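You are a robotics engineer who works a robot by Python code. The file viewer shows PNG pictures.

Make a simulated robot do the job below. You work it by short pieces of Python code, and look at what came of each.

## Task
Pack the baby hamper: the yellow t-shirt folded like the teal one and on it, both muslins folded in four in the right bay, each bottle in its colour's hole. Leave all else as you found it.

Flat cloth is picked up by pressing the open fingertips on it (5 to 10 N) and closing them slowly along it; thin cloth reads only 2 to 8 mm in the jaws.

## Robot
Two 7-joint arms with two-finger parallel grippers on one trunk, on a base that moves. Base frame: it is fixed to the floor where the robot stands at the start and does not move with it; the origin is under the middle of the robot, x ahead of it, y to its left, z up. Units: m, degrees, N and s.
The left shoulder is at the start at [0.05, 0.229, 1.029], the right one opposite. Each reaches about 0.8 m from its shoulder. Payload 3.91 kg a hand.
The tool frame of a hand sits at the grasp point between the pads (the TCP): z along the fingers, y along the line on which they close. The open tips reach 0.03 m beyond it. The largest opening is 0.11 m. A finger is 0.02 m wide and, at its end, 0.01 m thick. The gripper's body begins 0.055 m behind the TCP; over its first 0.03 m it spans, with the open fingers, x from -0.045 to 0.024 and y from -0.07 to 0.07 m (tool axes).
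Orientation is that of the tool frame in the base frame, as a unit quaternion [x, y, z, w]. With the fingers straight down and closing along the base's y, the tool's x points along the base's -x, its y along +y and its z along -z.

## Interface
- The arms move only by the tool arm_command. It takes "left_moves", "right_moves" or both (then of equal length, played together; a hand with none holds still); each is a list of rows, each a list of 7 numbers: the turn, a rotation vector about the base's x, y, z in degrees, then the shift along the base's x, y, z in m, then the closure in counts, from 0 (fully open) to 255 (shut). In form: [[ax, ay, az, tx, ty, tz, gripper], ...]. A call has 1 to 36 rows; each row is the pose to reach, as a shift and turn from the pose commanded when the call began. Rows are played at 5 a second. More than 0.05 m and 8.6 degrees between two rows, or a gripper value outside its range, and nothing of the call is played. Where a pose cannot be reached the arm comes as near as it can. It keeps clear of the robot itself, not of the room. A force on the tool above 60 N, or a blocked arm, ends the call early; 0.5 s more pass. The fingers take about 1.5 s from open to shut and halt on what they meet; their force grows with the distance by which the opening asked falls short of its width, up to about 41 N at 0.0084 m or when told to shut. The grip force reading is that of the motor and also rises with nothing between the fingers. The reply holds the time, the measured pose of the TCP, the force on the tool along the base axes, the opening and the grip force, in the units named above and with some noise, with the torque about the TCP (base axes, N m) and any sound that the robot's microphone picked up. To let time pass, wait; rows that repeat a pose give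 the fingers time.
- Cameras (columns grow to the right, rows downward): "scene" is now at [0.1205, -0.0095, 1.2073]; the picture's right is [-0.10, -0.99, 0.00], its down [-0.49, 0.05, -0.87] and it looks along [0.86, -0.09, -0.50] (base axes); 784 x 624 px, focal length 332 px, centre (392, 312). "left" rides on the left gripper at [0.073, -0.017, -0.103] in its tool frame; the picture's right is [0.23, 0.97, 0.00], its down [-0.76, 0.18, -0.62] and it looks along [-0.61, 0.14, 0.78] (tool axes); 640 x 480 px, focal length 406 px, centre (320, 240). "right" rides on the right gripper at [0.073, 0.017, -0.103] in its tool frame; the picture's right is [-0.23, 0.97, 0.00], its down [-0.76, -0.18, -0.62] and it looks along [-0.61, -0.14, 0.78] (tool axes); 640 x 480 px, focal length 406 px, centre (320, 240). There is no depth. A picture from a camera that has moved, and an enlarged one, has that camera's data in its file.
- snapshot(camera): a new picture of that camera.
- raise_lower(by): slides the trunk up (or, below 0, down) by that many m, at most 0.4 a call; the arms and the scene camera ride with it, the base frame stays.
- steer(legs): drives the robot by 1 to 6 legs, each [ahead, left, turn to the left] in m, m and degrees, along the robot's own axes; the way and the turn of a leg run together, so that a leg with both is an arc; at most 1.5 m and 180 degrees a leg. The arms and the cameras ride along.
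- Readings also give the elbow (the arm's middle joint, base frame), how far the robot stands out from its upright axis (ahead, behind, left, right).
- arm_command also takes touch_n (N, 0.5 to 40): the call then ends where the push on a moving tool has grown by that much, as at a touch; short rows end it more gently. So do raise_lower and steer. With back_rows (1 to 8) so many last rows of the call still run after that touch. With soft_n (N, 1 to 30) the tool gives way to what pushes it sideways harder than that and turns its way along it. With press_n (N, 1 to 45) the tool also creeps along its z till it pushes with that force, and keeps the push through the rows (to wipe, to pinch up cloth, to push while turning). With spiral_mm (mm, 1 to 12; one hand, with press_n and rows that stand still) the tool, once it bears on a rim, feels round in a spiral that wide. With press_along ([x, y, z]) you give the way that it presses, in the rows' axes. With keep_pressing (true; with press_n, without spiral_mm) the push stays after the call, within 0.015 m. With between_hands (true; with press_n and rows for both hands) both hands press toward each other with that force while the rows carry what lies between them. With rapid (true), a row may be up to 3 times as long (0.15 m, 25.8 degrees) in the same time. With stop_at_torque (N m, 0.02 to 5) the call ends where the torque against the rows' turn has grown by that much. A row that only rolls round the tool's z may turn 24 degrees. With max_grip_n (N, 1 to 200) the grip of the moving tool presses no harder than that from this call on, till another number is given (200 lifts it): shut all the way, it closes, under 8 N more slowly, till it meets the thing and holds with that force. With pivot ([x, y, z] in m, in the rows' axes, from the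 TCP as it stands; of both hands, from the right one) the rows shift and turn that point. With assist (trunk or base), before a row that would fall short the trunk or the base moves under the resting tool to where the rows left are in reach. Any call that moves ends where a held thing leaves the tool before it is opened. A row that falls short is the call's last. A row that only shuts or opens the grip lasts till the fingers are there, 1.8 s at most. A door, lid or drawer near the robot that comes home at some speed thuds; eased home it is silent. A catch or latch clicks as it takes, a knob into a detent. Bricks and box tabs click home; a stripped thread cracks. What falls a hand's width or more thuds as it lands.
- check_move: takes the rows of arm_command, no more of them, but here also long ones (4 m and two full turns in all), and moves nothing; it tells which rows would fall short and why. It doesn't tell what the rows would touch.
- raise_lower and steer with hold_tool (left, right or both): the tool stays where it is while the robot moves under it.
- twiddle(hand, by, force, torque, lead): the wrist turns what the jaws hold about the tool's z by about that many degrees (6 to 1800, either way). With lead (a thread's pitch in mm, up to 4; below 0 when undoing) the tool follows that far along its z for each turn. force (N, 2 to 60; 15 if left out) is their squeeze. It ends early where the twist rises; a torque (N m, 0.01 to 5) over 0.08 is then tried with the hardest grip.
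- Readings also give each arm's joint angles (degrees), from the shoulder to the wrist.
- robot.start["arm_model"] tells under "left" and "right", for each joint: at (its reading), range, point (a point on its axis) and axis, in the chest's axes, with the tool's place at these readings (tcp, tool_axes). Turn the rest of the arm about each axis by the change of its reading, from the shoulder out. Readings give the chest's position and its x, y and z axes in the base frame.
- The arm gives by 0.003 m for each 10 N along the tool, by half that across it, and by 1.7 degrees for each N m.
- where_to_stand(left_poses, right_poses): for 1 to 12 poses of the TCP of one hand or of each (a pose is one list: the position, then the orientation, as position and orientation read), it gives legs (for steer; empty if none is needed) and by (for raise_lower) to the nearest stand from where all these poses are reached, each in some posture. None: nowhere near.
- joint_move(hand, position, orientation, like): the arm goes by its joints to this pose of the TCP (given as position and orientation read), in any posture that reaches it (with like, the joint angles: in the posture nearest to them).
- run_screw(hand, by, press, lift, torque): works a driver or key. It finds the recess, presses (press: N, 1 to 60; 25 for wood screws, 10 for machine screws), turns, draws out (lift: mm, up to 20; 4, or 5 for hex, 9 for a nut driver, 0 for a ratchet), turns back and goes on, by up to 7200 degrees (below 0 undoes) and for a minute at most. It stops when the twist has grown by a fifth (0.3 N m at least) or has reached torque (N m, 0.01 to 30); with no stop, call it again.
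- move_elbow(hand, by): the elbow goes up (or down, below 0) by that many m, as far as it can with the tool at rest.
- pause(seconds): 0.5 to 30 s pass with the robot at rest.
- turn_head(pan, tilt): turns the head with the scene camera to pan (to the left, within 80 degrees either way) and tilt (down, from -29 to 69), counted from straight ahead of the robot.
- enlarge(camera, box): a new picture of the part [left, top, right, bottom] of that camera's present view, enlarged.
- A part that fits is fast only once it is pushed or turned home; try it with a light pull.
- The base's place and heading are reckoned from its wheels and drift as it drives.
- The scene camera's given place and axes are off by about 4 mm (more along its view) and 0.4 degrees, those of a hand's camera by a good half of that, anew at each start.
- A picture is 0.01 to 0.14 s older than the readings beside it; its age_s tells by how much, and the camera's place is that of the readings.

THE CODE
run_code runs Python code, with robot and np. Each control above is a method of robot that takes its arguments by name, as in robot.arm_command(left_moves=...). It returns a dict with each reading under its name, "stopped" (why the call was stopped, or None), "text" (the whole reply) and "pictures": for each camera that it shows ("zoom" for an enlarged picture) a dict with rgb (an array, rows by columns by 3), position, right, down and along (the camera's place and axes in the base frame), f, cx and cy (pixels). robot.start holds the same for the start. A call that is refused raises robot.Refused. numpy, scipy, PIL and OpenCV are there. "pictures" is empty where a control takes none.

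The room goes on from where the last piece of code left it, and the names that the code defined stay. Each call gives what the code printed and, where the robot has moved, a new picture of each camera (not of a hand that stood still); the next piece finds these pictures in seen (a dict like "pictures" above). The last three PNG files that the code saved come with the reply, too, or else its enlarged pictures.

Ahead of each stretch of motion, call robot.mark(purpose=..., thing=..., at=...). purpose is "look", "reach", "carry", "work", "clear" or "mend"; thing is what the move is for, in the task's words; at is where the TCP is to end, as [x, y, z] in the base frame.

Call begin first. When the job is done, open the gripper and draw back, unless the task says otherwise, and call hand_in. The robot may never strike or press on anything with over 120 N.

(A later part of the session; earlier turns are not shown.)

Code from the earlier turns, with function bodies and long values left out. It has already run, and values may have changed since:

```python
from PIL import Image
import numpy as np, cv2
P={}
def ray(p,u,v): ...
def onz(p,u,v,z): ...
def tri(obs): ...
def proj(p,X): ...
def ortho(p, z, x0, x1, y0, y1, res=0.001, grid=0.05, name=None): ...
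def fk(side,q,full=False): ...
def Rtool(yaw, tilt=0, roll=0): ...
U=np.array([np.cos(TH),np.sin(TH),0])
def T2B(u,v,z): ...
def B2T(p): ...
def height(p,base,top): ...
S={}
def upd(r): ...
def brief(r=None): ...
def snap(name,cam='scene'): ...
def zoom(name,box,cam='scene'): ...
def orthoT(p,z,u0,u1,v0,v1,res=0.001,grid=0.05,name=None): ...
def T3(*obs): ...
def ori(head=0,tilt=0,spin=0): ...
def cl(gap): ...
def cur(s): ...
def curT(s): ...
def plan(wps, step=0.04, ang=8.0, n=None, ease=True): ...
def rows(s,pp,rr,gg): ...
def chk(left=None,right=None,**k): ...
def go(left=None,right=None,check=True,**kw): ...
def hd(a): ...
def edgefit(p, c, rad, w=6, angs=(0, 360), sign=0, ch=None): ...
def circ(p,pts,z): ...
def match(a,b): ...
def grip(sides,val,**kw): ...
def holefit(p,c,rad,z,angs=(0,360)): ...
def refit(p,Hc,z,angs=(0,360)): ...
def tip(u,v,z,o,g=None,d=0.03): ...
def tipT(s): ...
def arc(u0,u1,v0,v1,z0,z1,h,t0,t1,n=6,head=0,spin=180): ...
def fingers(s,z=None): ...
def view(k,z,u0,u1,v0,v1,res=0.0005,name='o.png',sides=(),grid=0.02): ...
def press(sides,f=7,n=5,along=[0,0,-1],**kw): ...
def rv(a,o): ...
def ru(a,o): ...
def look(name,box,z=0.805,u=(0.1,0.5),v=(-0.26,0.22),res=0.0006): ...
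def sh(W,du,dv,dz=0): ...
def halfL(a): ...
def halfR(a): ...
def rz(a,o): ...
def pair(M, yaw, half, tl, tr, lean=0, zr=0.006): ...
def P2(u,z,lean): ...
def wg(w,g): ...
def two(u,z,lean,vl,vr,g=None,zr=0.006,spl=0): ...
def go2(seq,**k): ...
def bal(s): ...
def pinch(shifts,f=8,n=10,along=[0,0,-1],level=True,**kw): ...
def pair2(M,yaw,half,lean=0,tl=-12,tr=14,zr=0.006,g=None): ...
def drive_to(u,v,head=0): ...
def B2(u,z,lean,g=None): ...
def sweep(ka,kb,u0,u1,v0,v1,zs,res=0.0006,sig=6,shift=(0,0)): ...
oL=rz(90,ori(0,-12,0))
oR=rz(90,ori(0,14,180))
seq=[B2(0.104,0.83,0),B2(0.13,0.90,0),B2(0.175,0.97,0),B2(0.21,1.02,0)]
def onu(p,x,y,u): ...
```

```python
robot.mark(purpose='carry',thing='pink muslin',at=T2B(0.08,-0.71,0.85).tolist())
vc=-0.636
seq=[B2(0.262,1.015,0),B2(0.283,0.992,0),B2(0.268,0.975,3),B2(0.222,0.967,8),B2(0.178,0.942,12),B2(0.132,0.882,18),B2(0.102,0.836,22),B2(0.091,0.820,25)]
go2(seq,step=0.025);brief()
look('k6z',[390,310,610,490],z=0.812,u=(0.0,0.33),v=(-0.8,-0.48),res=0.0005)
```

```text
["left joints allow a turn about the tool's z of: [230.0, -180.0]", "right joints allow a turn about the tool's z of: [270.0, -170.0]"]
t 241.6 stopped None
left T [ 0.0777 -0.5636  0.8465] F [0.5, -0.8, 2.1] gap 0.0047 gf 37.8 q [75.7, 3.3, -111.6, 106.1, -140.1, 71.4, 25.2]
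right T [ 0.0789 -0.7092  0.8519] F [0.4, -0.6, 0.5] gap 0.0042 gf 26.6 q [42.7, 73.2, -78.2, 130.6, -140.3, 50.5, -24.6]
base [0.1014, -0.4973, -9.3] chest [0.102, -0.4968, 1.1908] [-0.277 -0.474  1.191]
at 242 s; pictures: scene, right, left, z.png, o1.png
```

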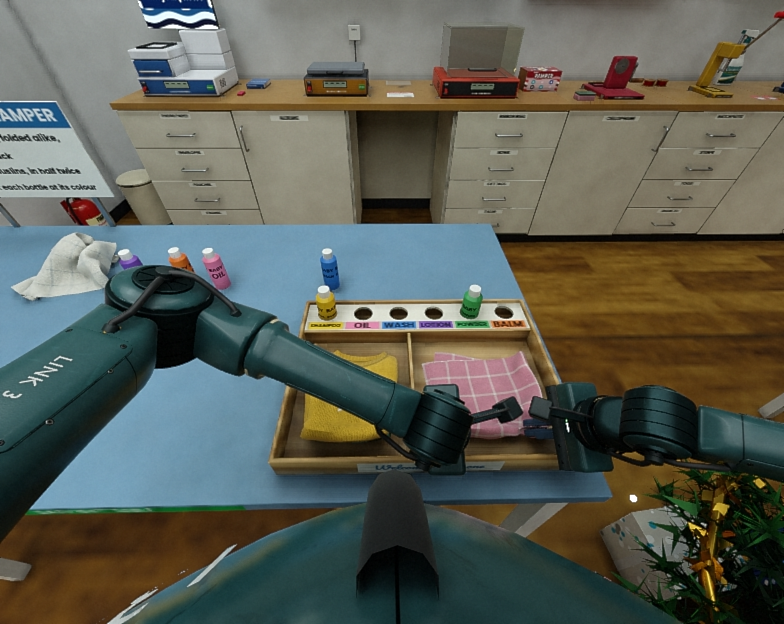

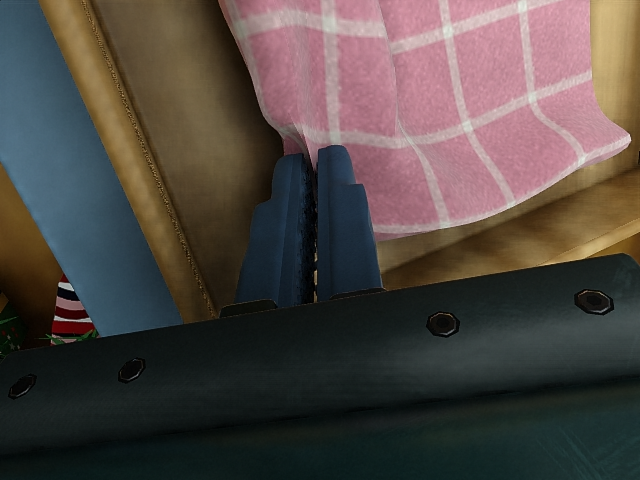

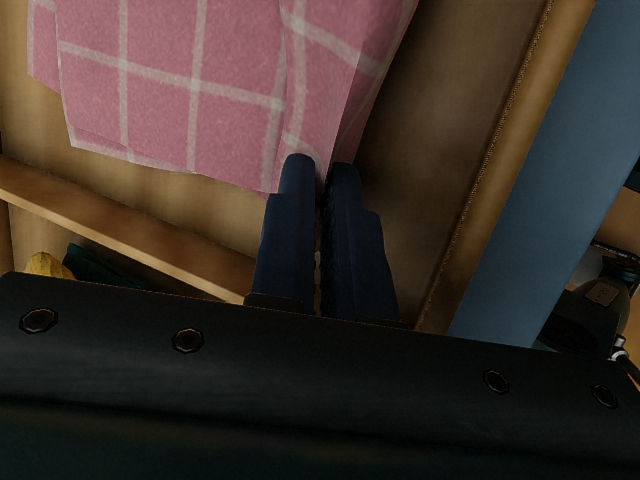

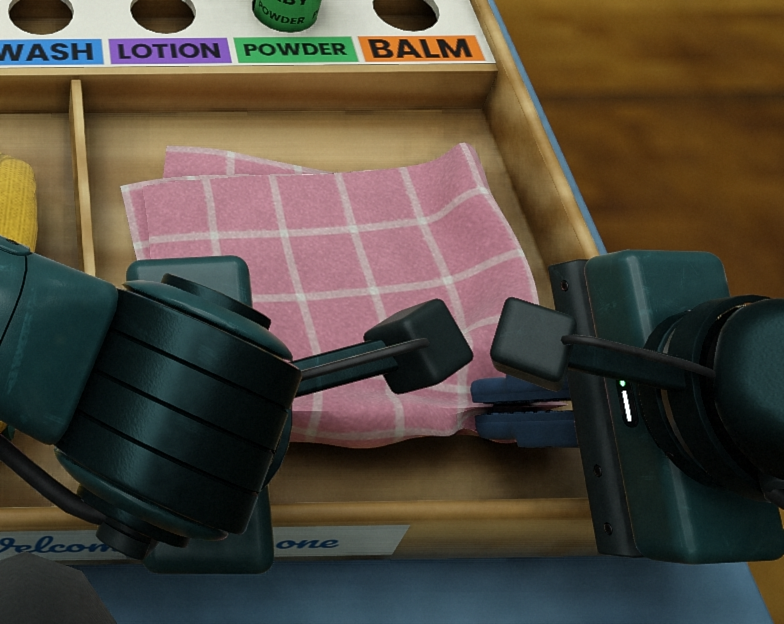

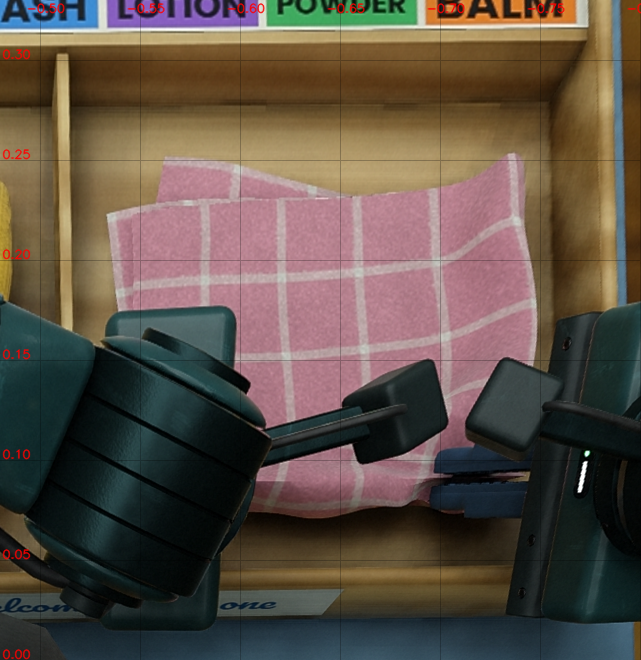

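```python
robot.mark(purpose='clear',thing='pink muslin',at=T2B(0.1,-0.72,1.02).tolist())
g=cl(0.016)
seq=[B2(0.090,0.820,24,g),B2(0.071,0.821,14,g),B2(0.069,0.87,8,cl(0.02)),(tip(0.10,-0.32,1.0,ori(0,0,125),cl(0.04)),tip(0.14,-0.56,0.945,ori(0,0,-90),cl(0.04)))]
seq.insert(3,(tip(0.08,-0.47,0.93,ori(0,0,100),cl(0.03)),tip(0.09,-0.69,0.92,ori(0,0,-90),cl(0.03))))
go2(seq,step=0.035);brief()
look('k7z',[390,310,610,490],z=0.81,u=(0.0,0.33),v=(-0.8,-0.48),res=0.0005)
```

```text
["left joints allow a turn about the tool's z of: [190.0, -150.0]", "right joints allow a turn about the tool's z of: [190.0, -150.0]"]
t 244.9 stopped None
left T [ 0.1    -0.3203  1.0302] F [0.6, -0.7, 0.5] gap 0.0406 gf 0.0 q [94.7, 46.0, -89.7, 120.6, -85.0, 91.9, 19.8]
right T [ 0.1407 -0.5599  0.9751] F [0.0, -0.2, 0.1] gap 0.0411 gf 0.1 q [73.6, 29.7, -75.5, 107.2, -102.3, 99.7, -15.2]
base [0.1014, -0.4973, -9.3] chest [0.102, -0.4968, 1.1911] [-0.277 -0.474  1.191]
at 245 s; pictures: scene, right, left, z.png, o1.png
```

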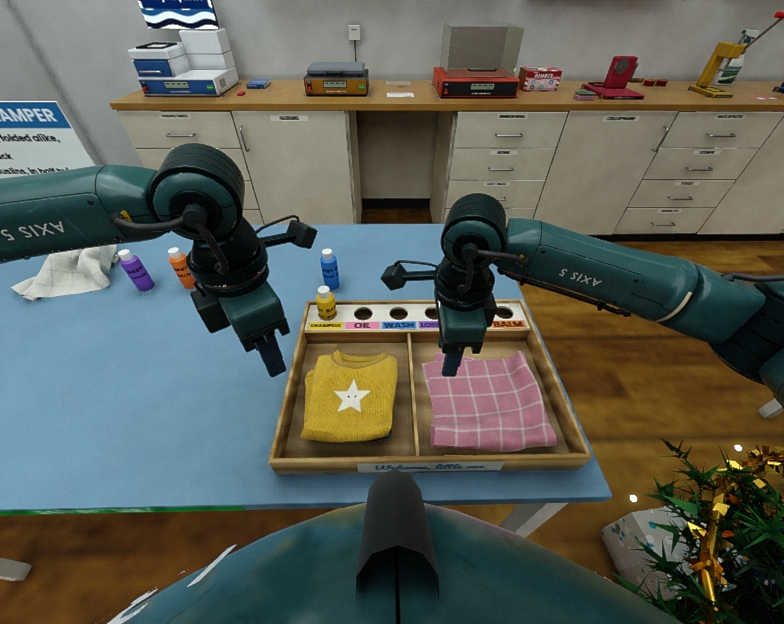

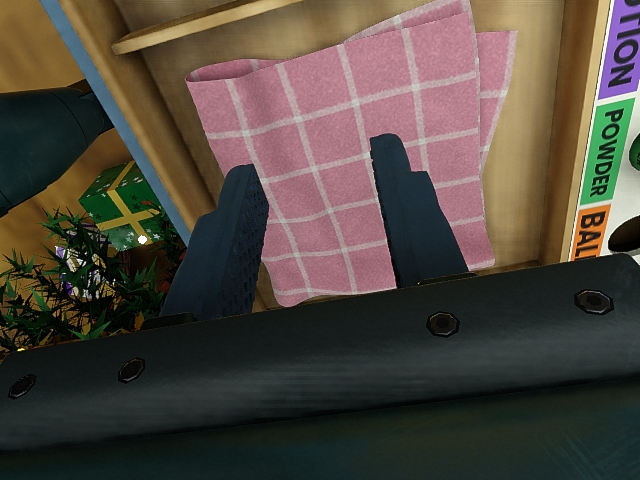

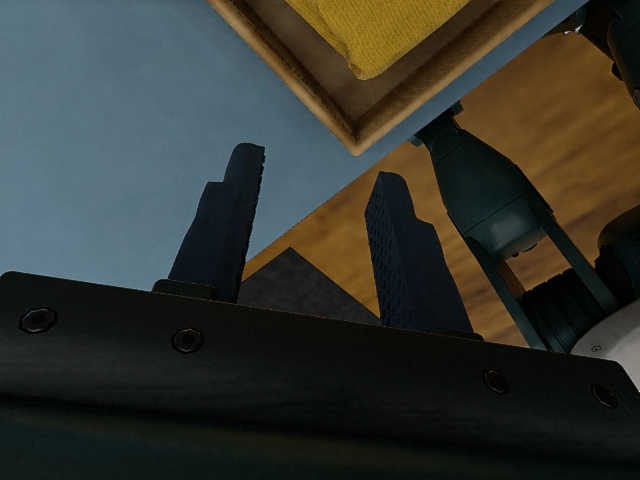

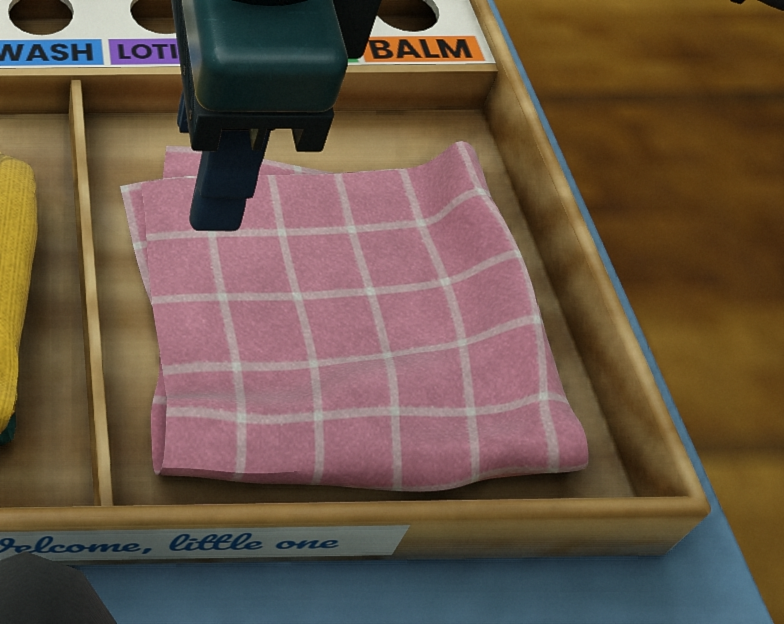

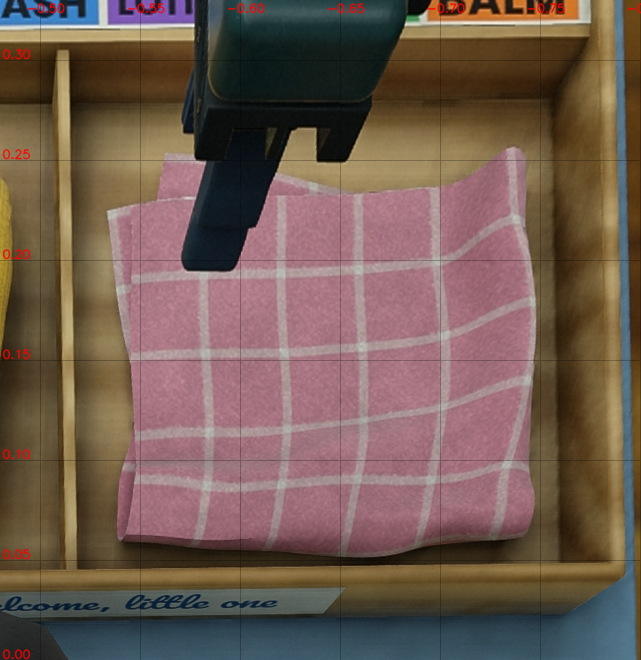

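```python
robot.mark(purpose='reach',thing='white muslin',at=T2B(0.46,0.3,0.85).tolist())
drive_to(-0.20,0.33,-1.0);brief()
snap('m0')
uv=proj(P['m0'],T2B(0.55,0.33,0.83));print(uv)
zoom('m0z',[int(uv[0]-65),int(uv[1]-50),int(uv[0]+65),int(uv[1]+54)]);
```

```text
leg [ 0.068  0.805 -0.768]
t 252.5 stopped None
left T [0.1863 0.4796 1.0299] F [0.6, -0.5, 0.5] gap 0.0406 gf 0.0 q [94.7, 46.0, -89.7, 120.6, -85.1, 91.9, 19.7]
right T [0.2233 0.2392 0.9752] F [0.0, -0.3, 0.1] gap 0.0411 gf 0.0 q [73.6, 29.7, -75.4, 107.2, -102.3, 99.6, -15.3]
base [0.3142, 0.2825, -10.2] chest [0.315, 0.2837, 1.1913] [-0.193  0.331  1.191]
[387.6705 278.0744]
at 252 s; pictures: scene, right, left, 382_zoom.png
```

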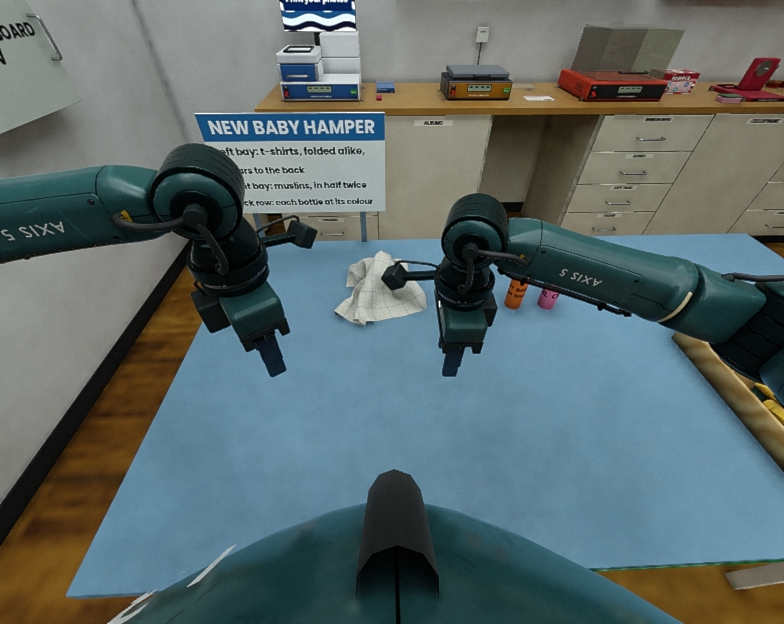

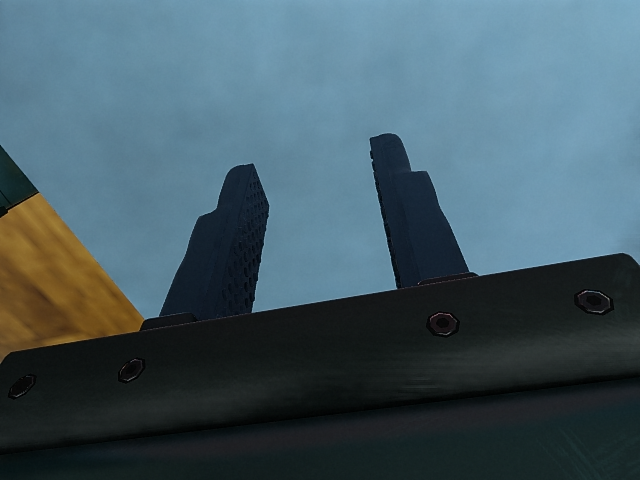

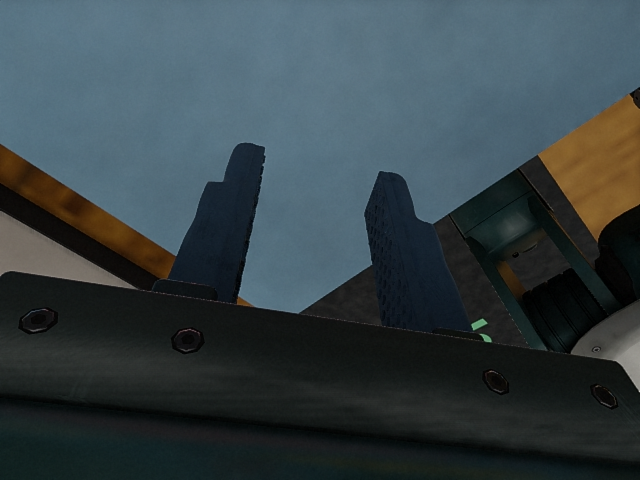

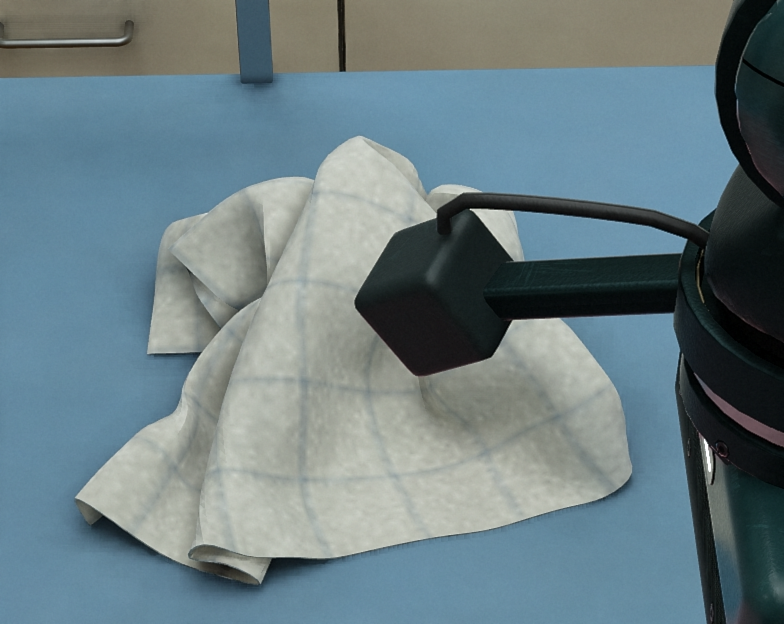

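```python
go([tip(0.44,0.46,0.90,ori(-20,30,180),cl(0.05))],[tip(0.44,0.24,0.92,ori(10,35,180),cl(0.06))]);brief()
snap('m1l','left');snap('m1r','right');snap('m1')
```

```text
["left joints allow a turn about the tool's z of: [210.0, -170.0]", "right joints allow a turn about the tool's z of: [150.0, -240.0]"]
t 255.6 stopped None
left T [0.4256 0.4658 0.9257] F [0.2, -0.7, 1.8] gap 0.0497 gf 0.0 q [78.2, 33.4, -90.2, 80.7, -115.4, 56.5, 35.0]
right T [0.4231 0.2377 0.9446] F [0.8, -0.8, 0.0] gap 0.0611 gf 0.0 q [63.9, 22.6, -67.4, 82.1, -139.4, 71.9, 44.2]
base [0.3142, 0.2826, -10.2] chest [0.3152, 0.2843, 1.1916] [-0.193  0.332  1.192]
at 256 s; pictures: scene, right, left
```

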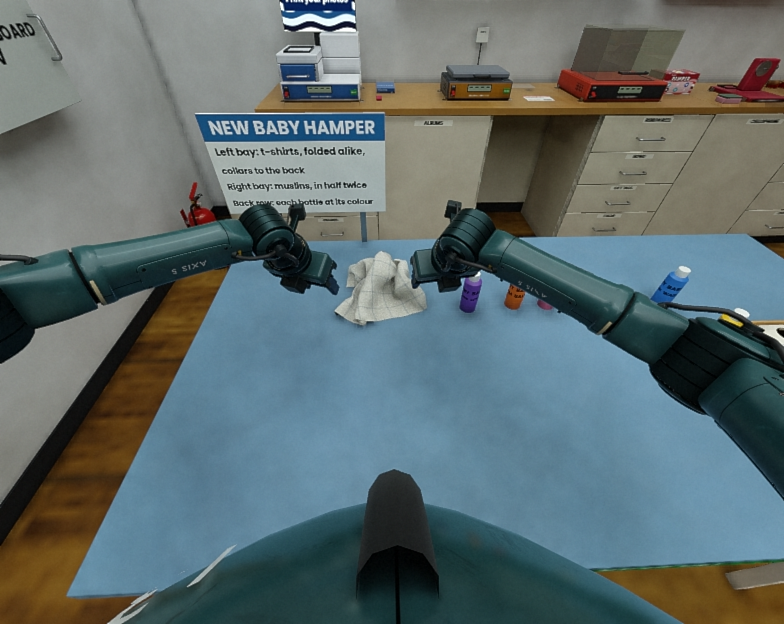

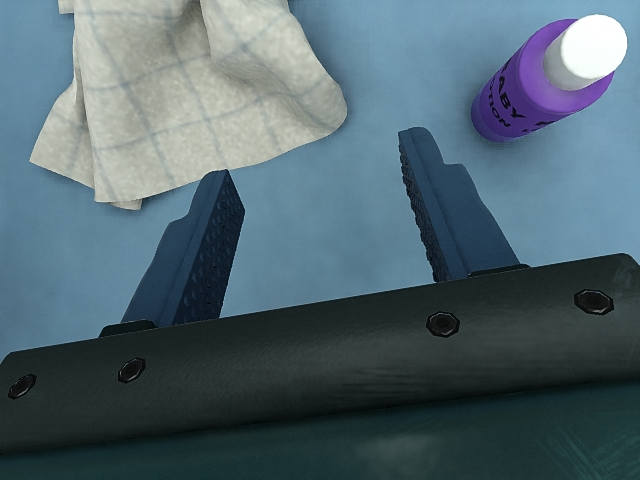

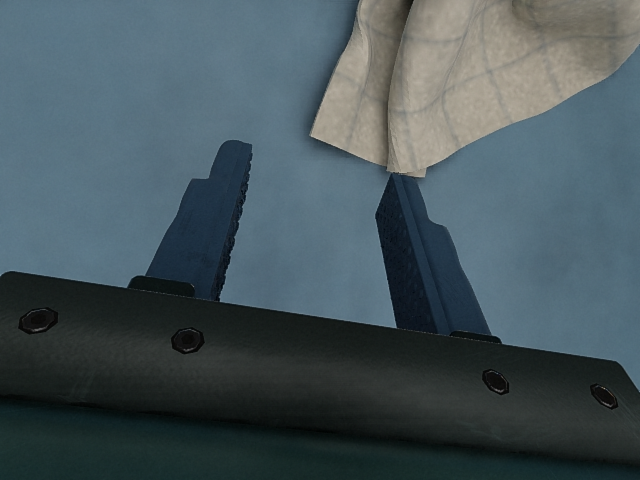

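```python
zoom('m1z',[322,236,440,330]);zoom('m1lz',[270,30,470,180],'left');zoom('m1rz',[170,10,390,175],'right')
print('corner',T3(('m1l',310,136),('m1r',29,161),('m0z',75,498)))
print('S top',T3(('m1l',388,170),('m1r',95,201),('m0z',189,551)))
print('S bot',T3(('m1l',425,177),('m1r',140,209),('m0z',262,584)))
print('right',T3(('m1r',347,115),('m0z',632,472)))
```

```text
corner (array([0.4614, 0.4543, 0.8116]), [0.0014, 0.0044, 0.0036])
S top (array([0.4346, 0.4097, 0.8082]), [0.0008, 0.003, 0.0028])
S bot (array([0.4274, 0.3831, 0.7973]), [0.0012, 0.0038, 0.0029])
right (array([0.4914, 0.2369, 0.7884]), [0.0009, 0.0009])
at 256 s; pictures: 390_zoom.png, 391_zoom.png, 392_zoom.png
```

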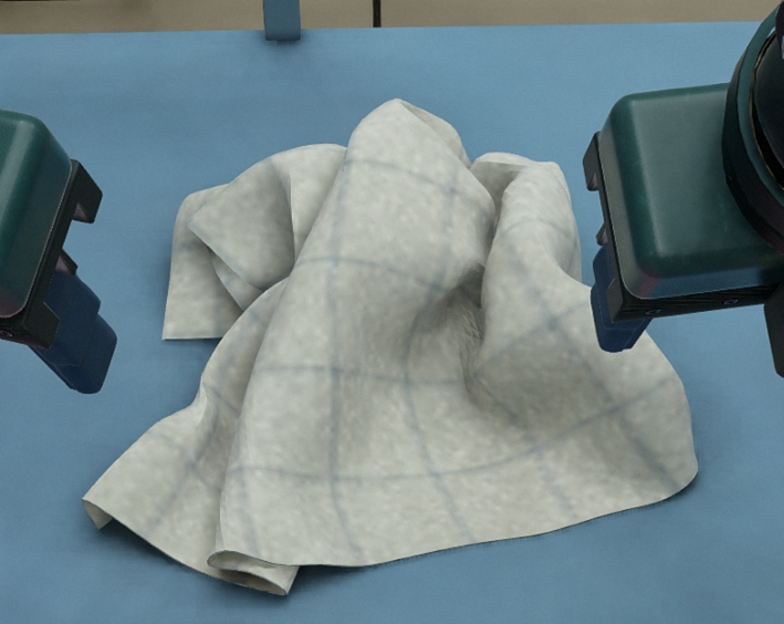

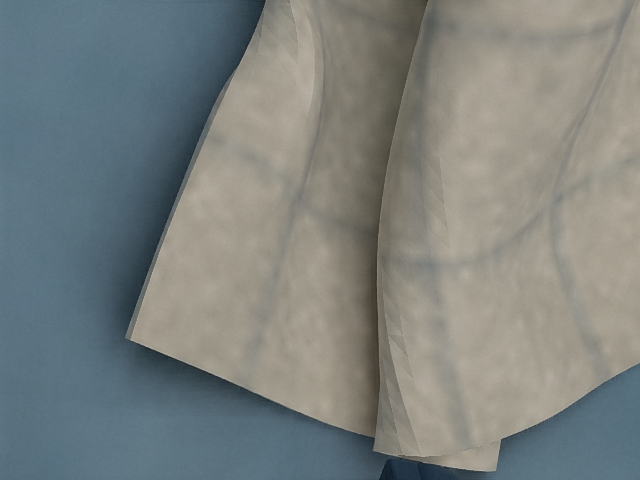

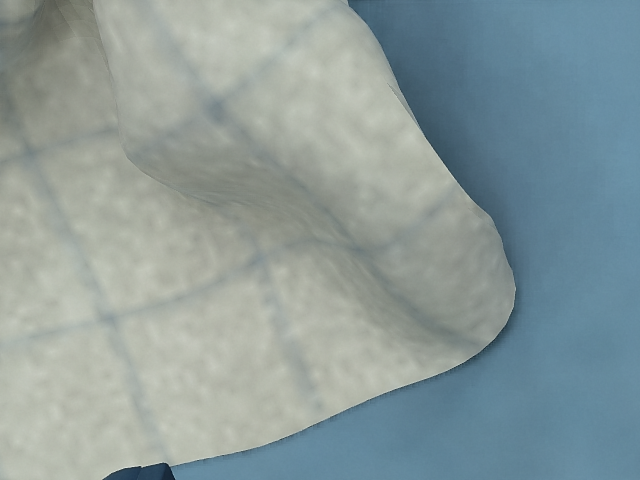

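```python
a=view('m1l',0.81,0.40,0.56,0.34,0.52,0.0003,None);b=view('m1r',0.805,0.40,0.56,0.18,0.36,0.0003,None)
h=min(len(a),len(b));Image.fromarray(np.hstack([a[:h],b[:h]])).save('o.png')
print(T3(('m1rz',216,106),('m1z',551,315)),T3(('m1rz',350,245),('m1z',625,405)),T3(('m1rz',107,318),('m1z',435,476)))
```

```text
(array([0.5198, 0.291 , 0.8397]), [0.0017, 0.0017]) (array([0.4976, 0.2672, 0.8174]), [0.004, 0.004]) (array([0.4912, 0.334 , 0.7894]), [0.0031, 0.0031])
at 256 s; pictures: o.png
```

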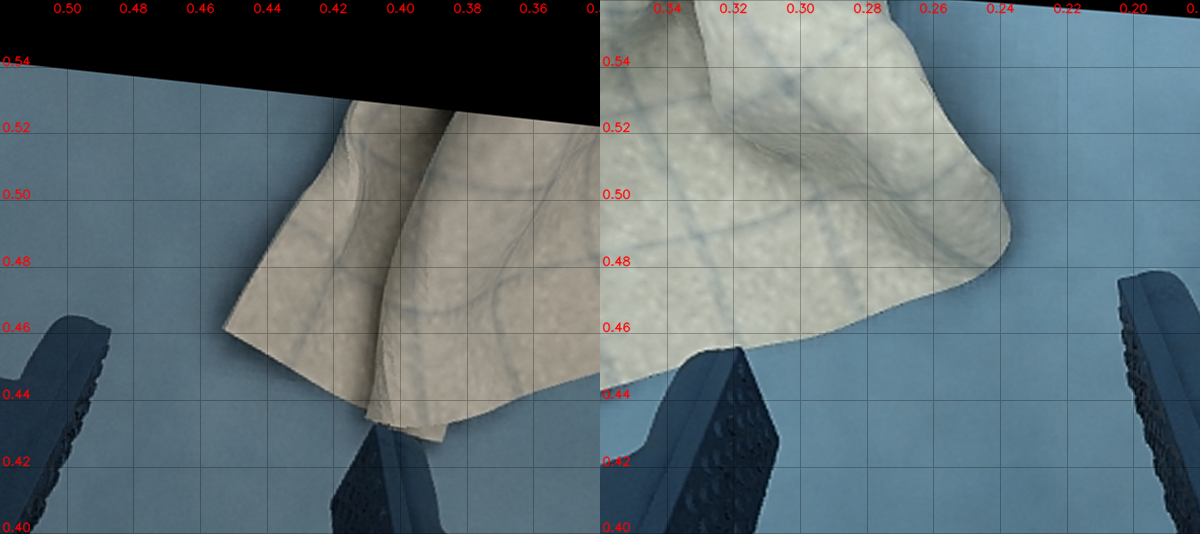

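```python
t0={s:np.array(S[s+'_wrist_torque']) for s in ('left','right')}
oL=ori(-32,25,180);oR=ori(42,25,180)
go([tip(0.475,0.438,0.85,oL,cl(0.04)),tip(0.476,0.437,0.807,oL)],[tip(0.494,0.256,0.86,oR,cl(0.055)),tip(0.496,0.257,0.813,oR)],step=0.02)
snap('m2l','left');snap('m2r','right');Image.fromarray(np.hstack([P['m2l']['rgb'],P['m2r']['rgb']])).save('o.png')
t0={s:np.array(S[s+'_wrist_torque']) for s in ('left','right')}
press(['left','right'],5,5,keep_pressing=True)
print(tipT('left'),tipT('right'),S['left_contact_force'],S['right_contact_force'],bal('left'),bal('right'))
pinch({'left':(0,0),'right':(0,0)},f=5,n=7,level=False);brief();print(tipT('left'),tipT('right'))
```

```text
["left joints allow a turn about the tool's z of: [170.0, -170.0]", "right joints allow a turn about the tool's z of: [200.0, -140.0]"]
[]
[0.4759 0.437  0.8026] [0.4962 0.2573 0.8079] [0.4, -0.6, 1.5] [0.7, -1.5, 4.4] 0.01107223185945411 0.10908007573894457
[]
t 262.7 stopped None
left T [0.4651 0.4437 0.8276] F [0.6, -0.3, 4.7] gap 0.0021 gf 23.1 q [69.6, 17.1, -88.4, 47.6, -101.9, 48.4, 1.0]
right T [0.4872 0.2485 0.8351] F [0.8, -0.2, 4.5] gap 0.0023 gf 30.8 q [69.0, -3.6, -63.0, 13.6, -107.7, 53.8, -33.1]
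base [0.3142, 0.2826, -10.2] chest [0.3145, 0.2842, 1.1917] [-0.194  0.331  1.192]
[0.4759 0.4368 0.8005] [0.4966 0.2573 0.808 ]
at 263 s; pictures: scene, right, left, o.png
```

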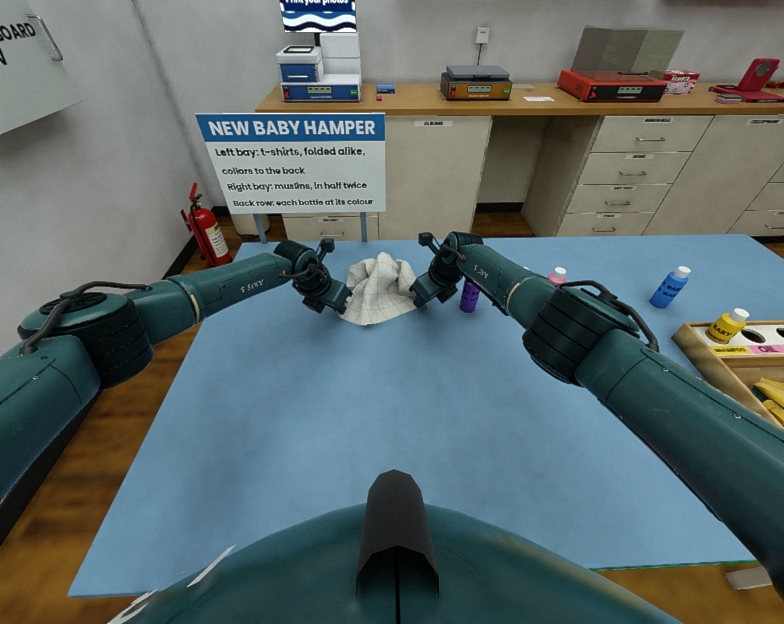

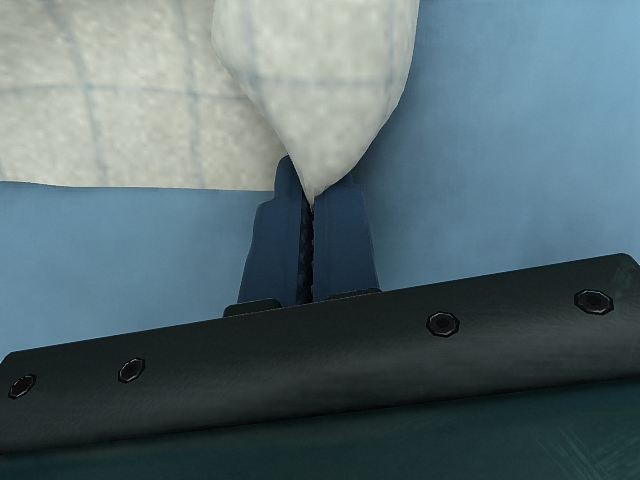

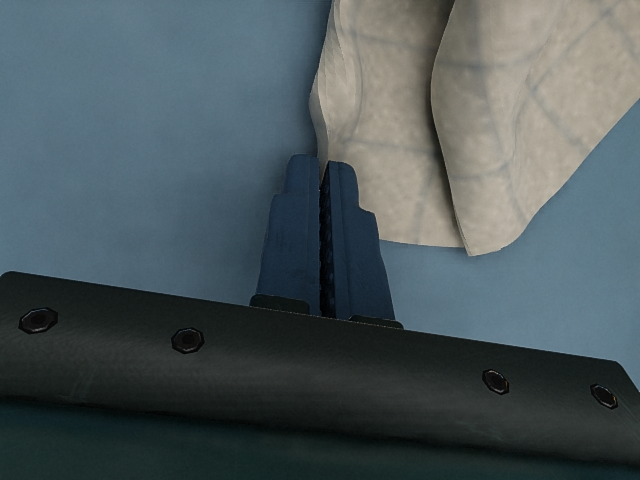

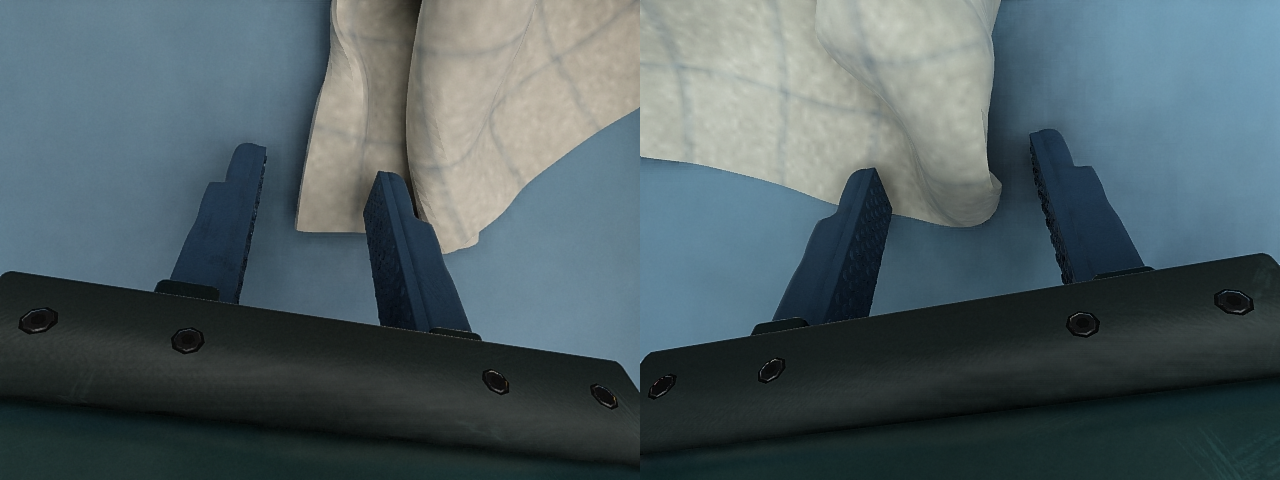

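```python
robot.mark(purpose='work',thing='white muslin',at=T2B(0.3,0.27,1.3).tolist())
go([tip(0.45,0.455,0.88,oL),tip(0.39,0.48,1.05,ori(-45,28,180)),tip(0.36,0.49,1.27,ori(-55,40,180))],
   [tip(0.465,0.26,0.886,oR),tip(0.395,0.272,1.056,ori(48,28,180)),tip(0.36,0.277,1.276,ori(55,40,180))],step=0.04);brief()
snap('m3');zoom('m3z',[200,60,540,380]);
```

```text
["left joints allow a turn about the tool's z of: [160.0, -180.0]", "right joints allow a turn about the tool's z of: [170.0, -170.0]"]
t 266.0 stopped None
left T [0.3492 0.5052 1.2911] F [0.4, -0.6, 1.1] gap 0.0021 gf 23.8 q [105.8, 44.3, -67.0, 82.2, -75.0, 85.5, -9.1]
right T [0.3478 0.2612 1.2964] F [0.5, -0.9, 0.5] gap 0.0021 gf 30.4 q [96.7, 22.7, -49.6, 78.6, -93.4, 93.8, 1.0]
base [0.3142, 0.2826, -10.2] chest [0.3153, 0.2841, 1.191] [-0.193  0.331  1.191]
at 267 s; pictures: scene, right, left, 403_zoom.png
```

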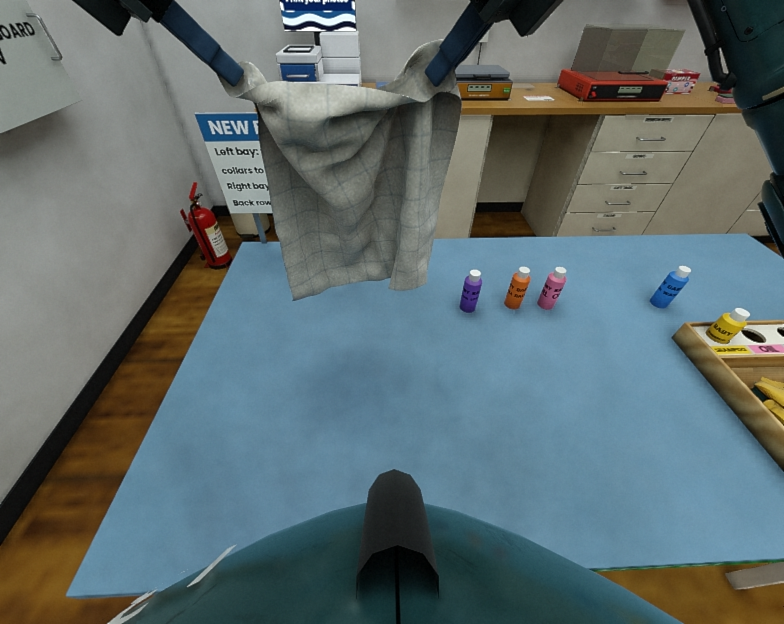

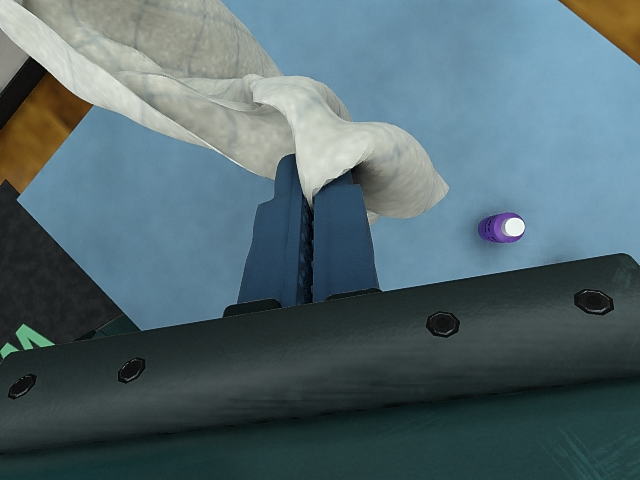

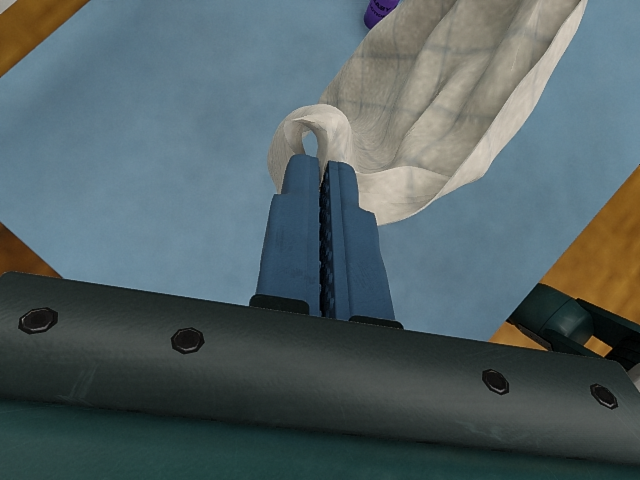

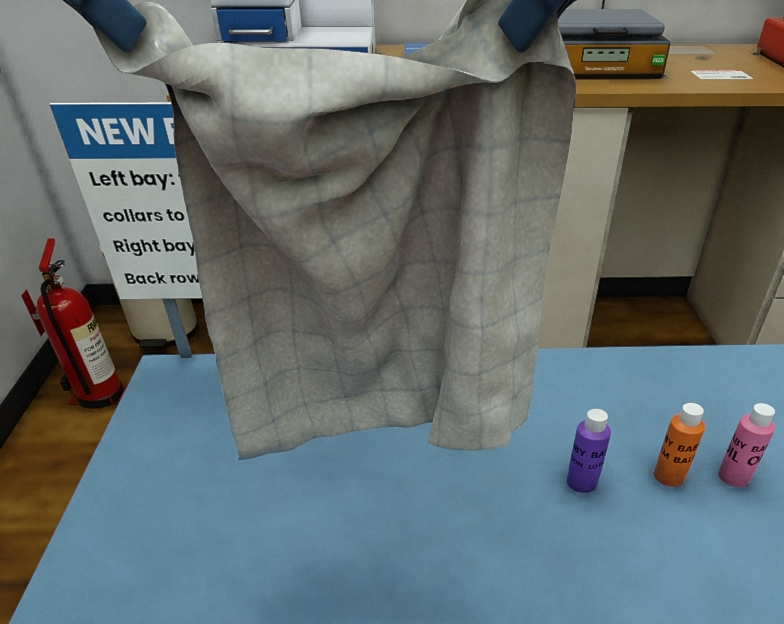

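```python
def W2(u,z,h,t,vl=0.585,vr=0.345): return tip(u,vl,z,ori(-h,t,180)),tip(u,vr,z+0.006,ori(h,t,180))
seq=[W2(0.45,1.25,40,40,0.56,0.33),W2(0.475,1.20,30,38),W2(0.41,1.175,25,34),W2(0.30,1.10,20,28),W2(0.19,0.98,15,20),W2(0.11,0.88,12,12),W2(0.075,0.825,10,6)]
go2(seq,step=0.04);brief()
look('m4z',[200,270,480,540],z=0.8,u=(0.0,0.55),v=(0.15,0.7),res=0.0007)
```

```text
["left joints allow a turn about the tool's z of: [240.0, -110.0]", "right joints allow a turn about the tool's z of: [100.0, -290.0]"]
t 273.7 stopped None
left T [0.0718 0.5856 0.8537] F [0.3, -0.9, 0.8] gap 0.0021 gf 23.9 q [67.2, 75.5, -106.1, 140.4, -130.0, 68.4, 64.5]
right T [0.0723 0.3441 0.8597] F [0.1, -0.4, 0.1] gap 0.0021 gf 30.5 q [59.4, 13.2, -94.5, 119.5, -127.4, 94.9, 94.6]
base [0.3142, 0.2826, -10.2] chest [0.3153, 0.2839, 1.1913] [-0.193  0.331  1.191]
at 274 s; pictures: scene, right, left, z.png, o1.png
```

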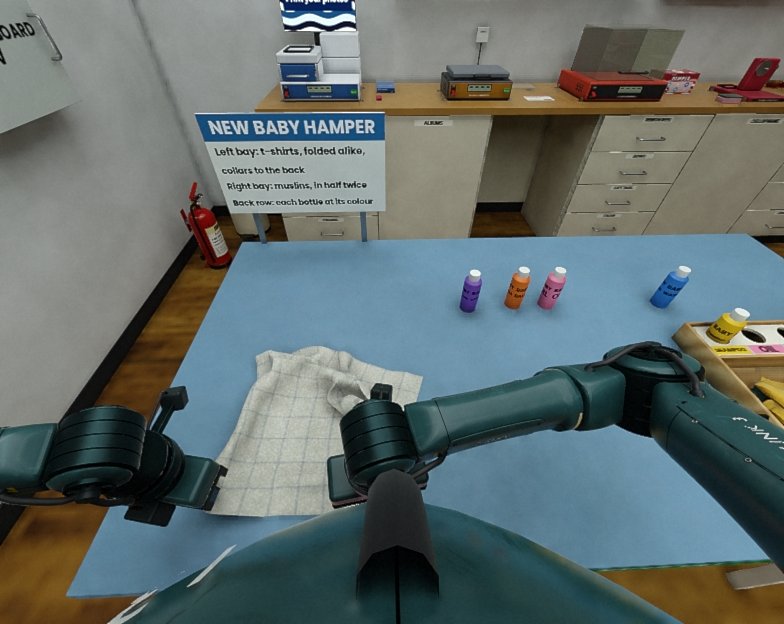

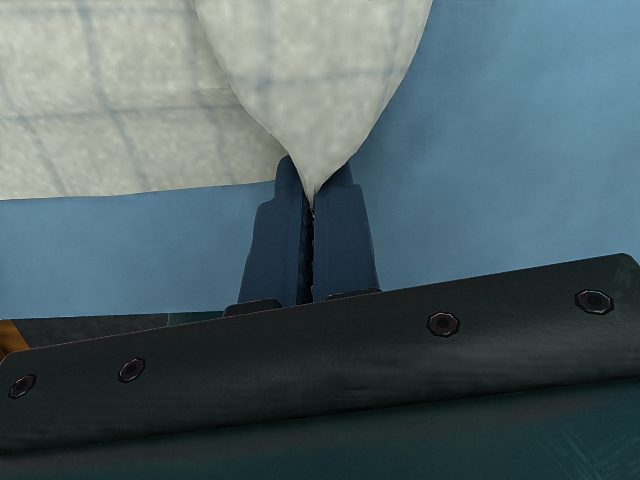

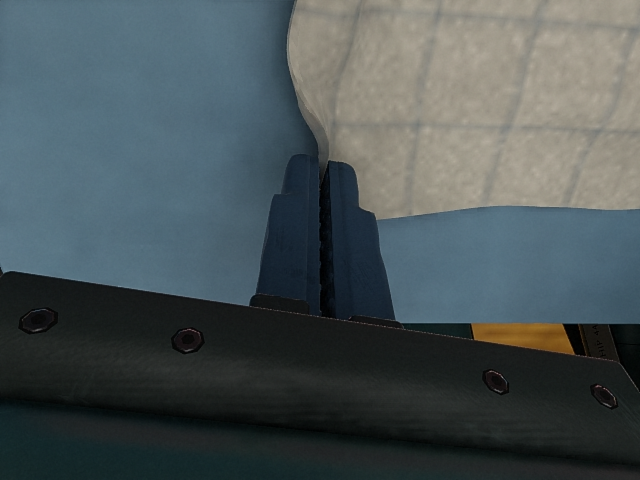

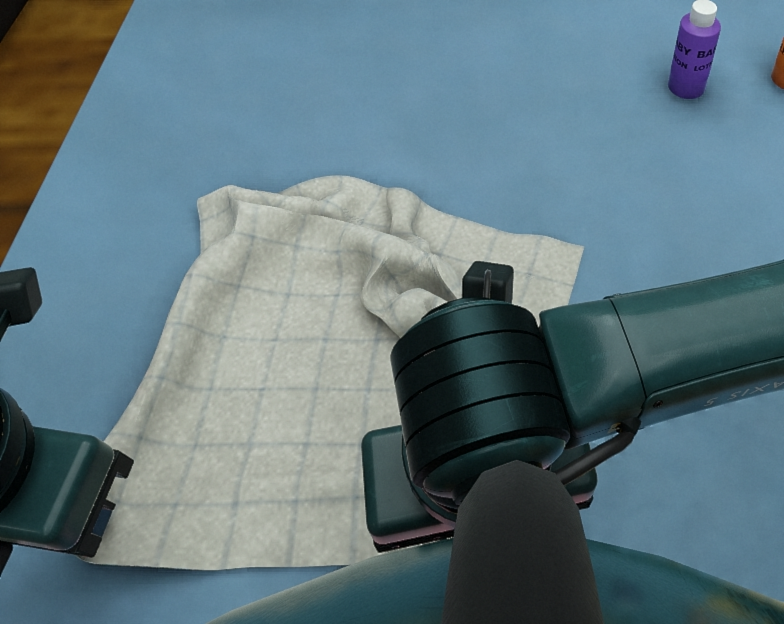

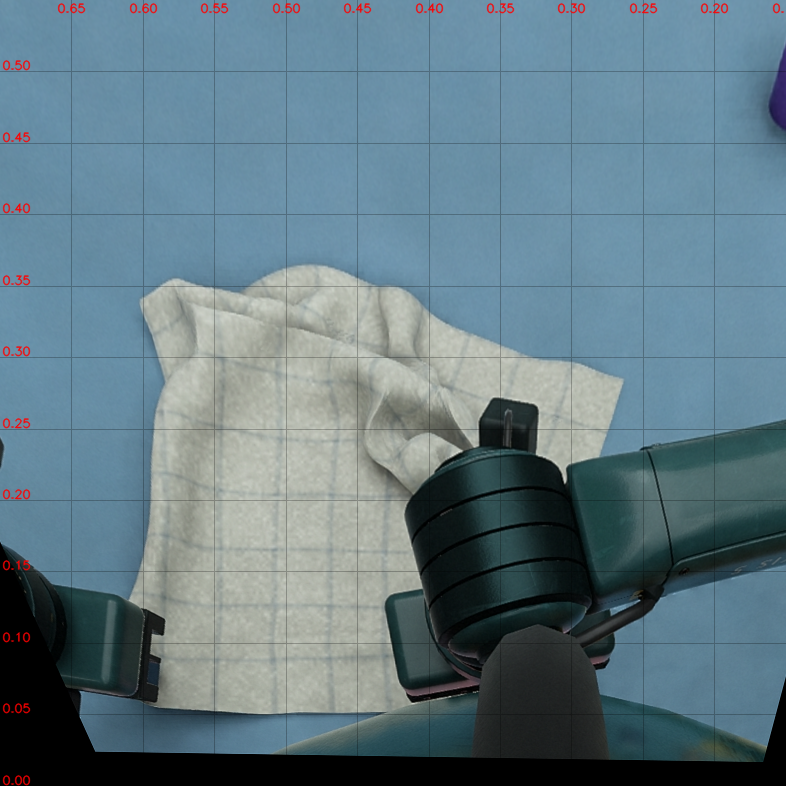

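```python
robot.mark(purpose='reach',thing='white muslin corner',at=T2B(0.2,0.2,0.93).tolist())
o=ori(10,6,180)
go(None,[tip(0.073,0.345,0.83,o,cl(0.025)),tip(0.06,0.33,0.89,o,cl(0.04)),tip(0.17,0.16,0.95,ori(40,15,180),cl(0.05))]);brief()
look('m5z',[220,290,480,540],z=0.8,u=(0.0,0.45),v=(0.15,0.7),res=0.0006)
```

```text
["right joints allow a turn about the tool's z of: [140.0, -210.0]"]
t 276.4 stopped None
left T [0.0718 0.5857 0.8541] F [0.3, -0.8, 0.8] gap 0.0021 gf 23.8 q [67.2, 75.6, -106.1, 140.4, -130.0, 68.4, 64.5]
right T [0.1643 0.1547 0.9794] F [0.3, -0.2, 0.3] gap 0.0507 gf 0.1 q [75.2, 59.3, -80.3, 134.1, -105.9, 80.4, 33.6]
base [0.3142, 0.2826, -10.2] chest [0.3152, 0.2841, 1.1915] [-0.193  0.331  1.192]
at 276 s; pictures: scene, right, z.png, o1.png
```

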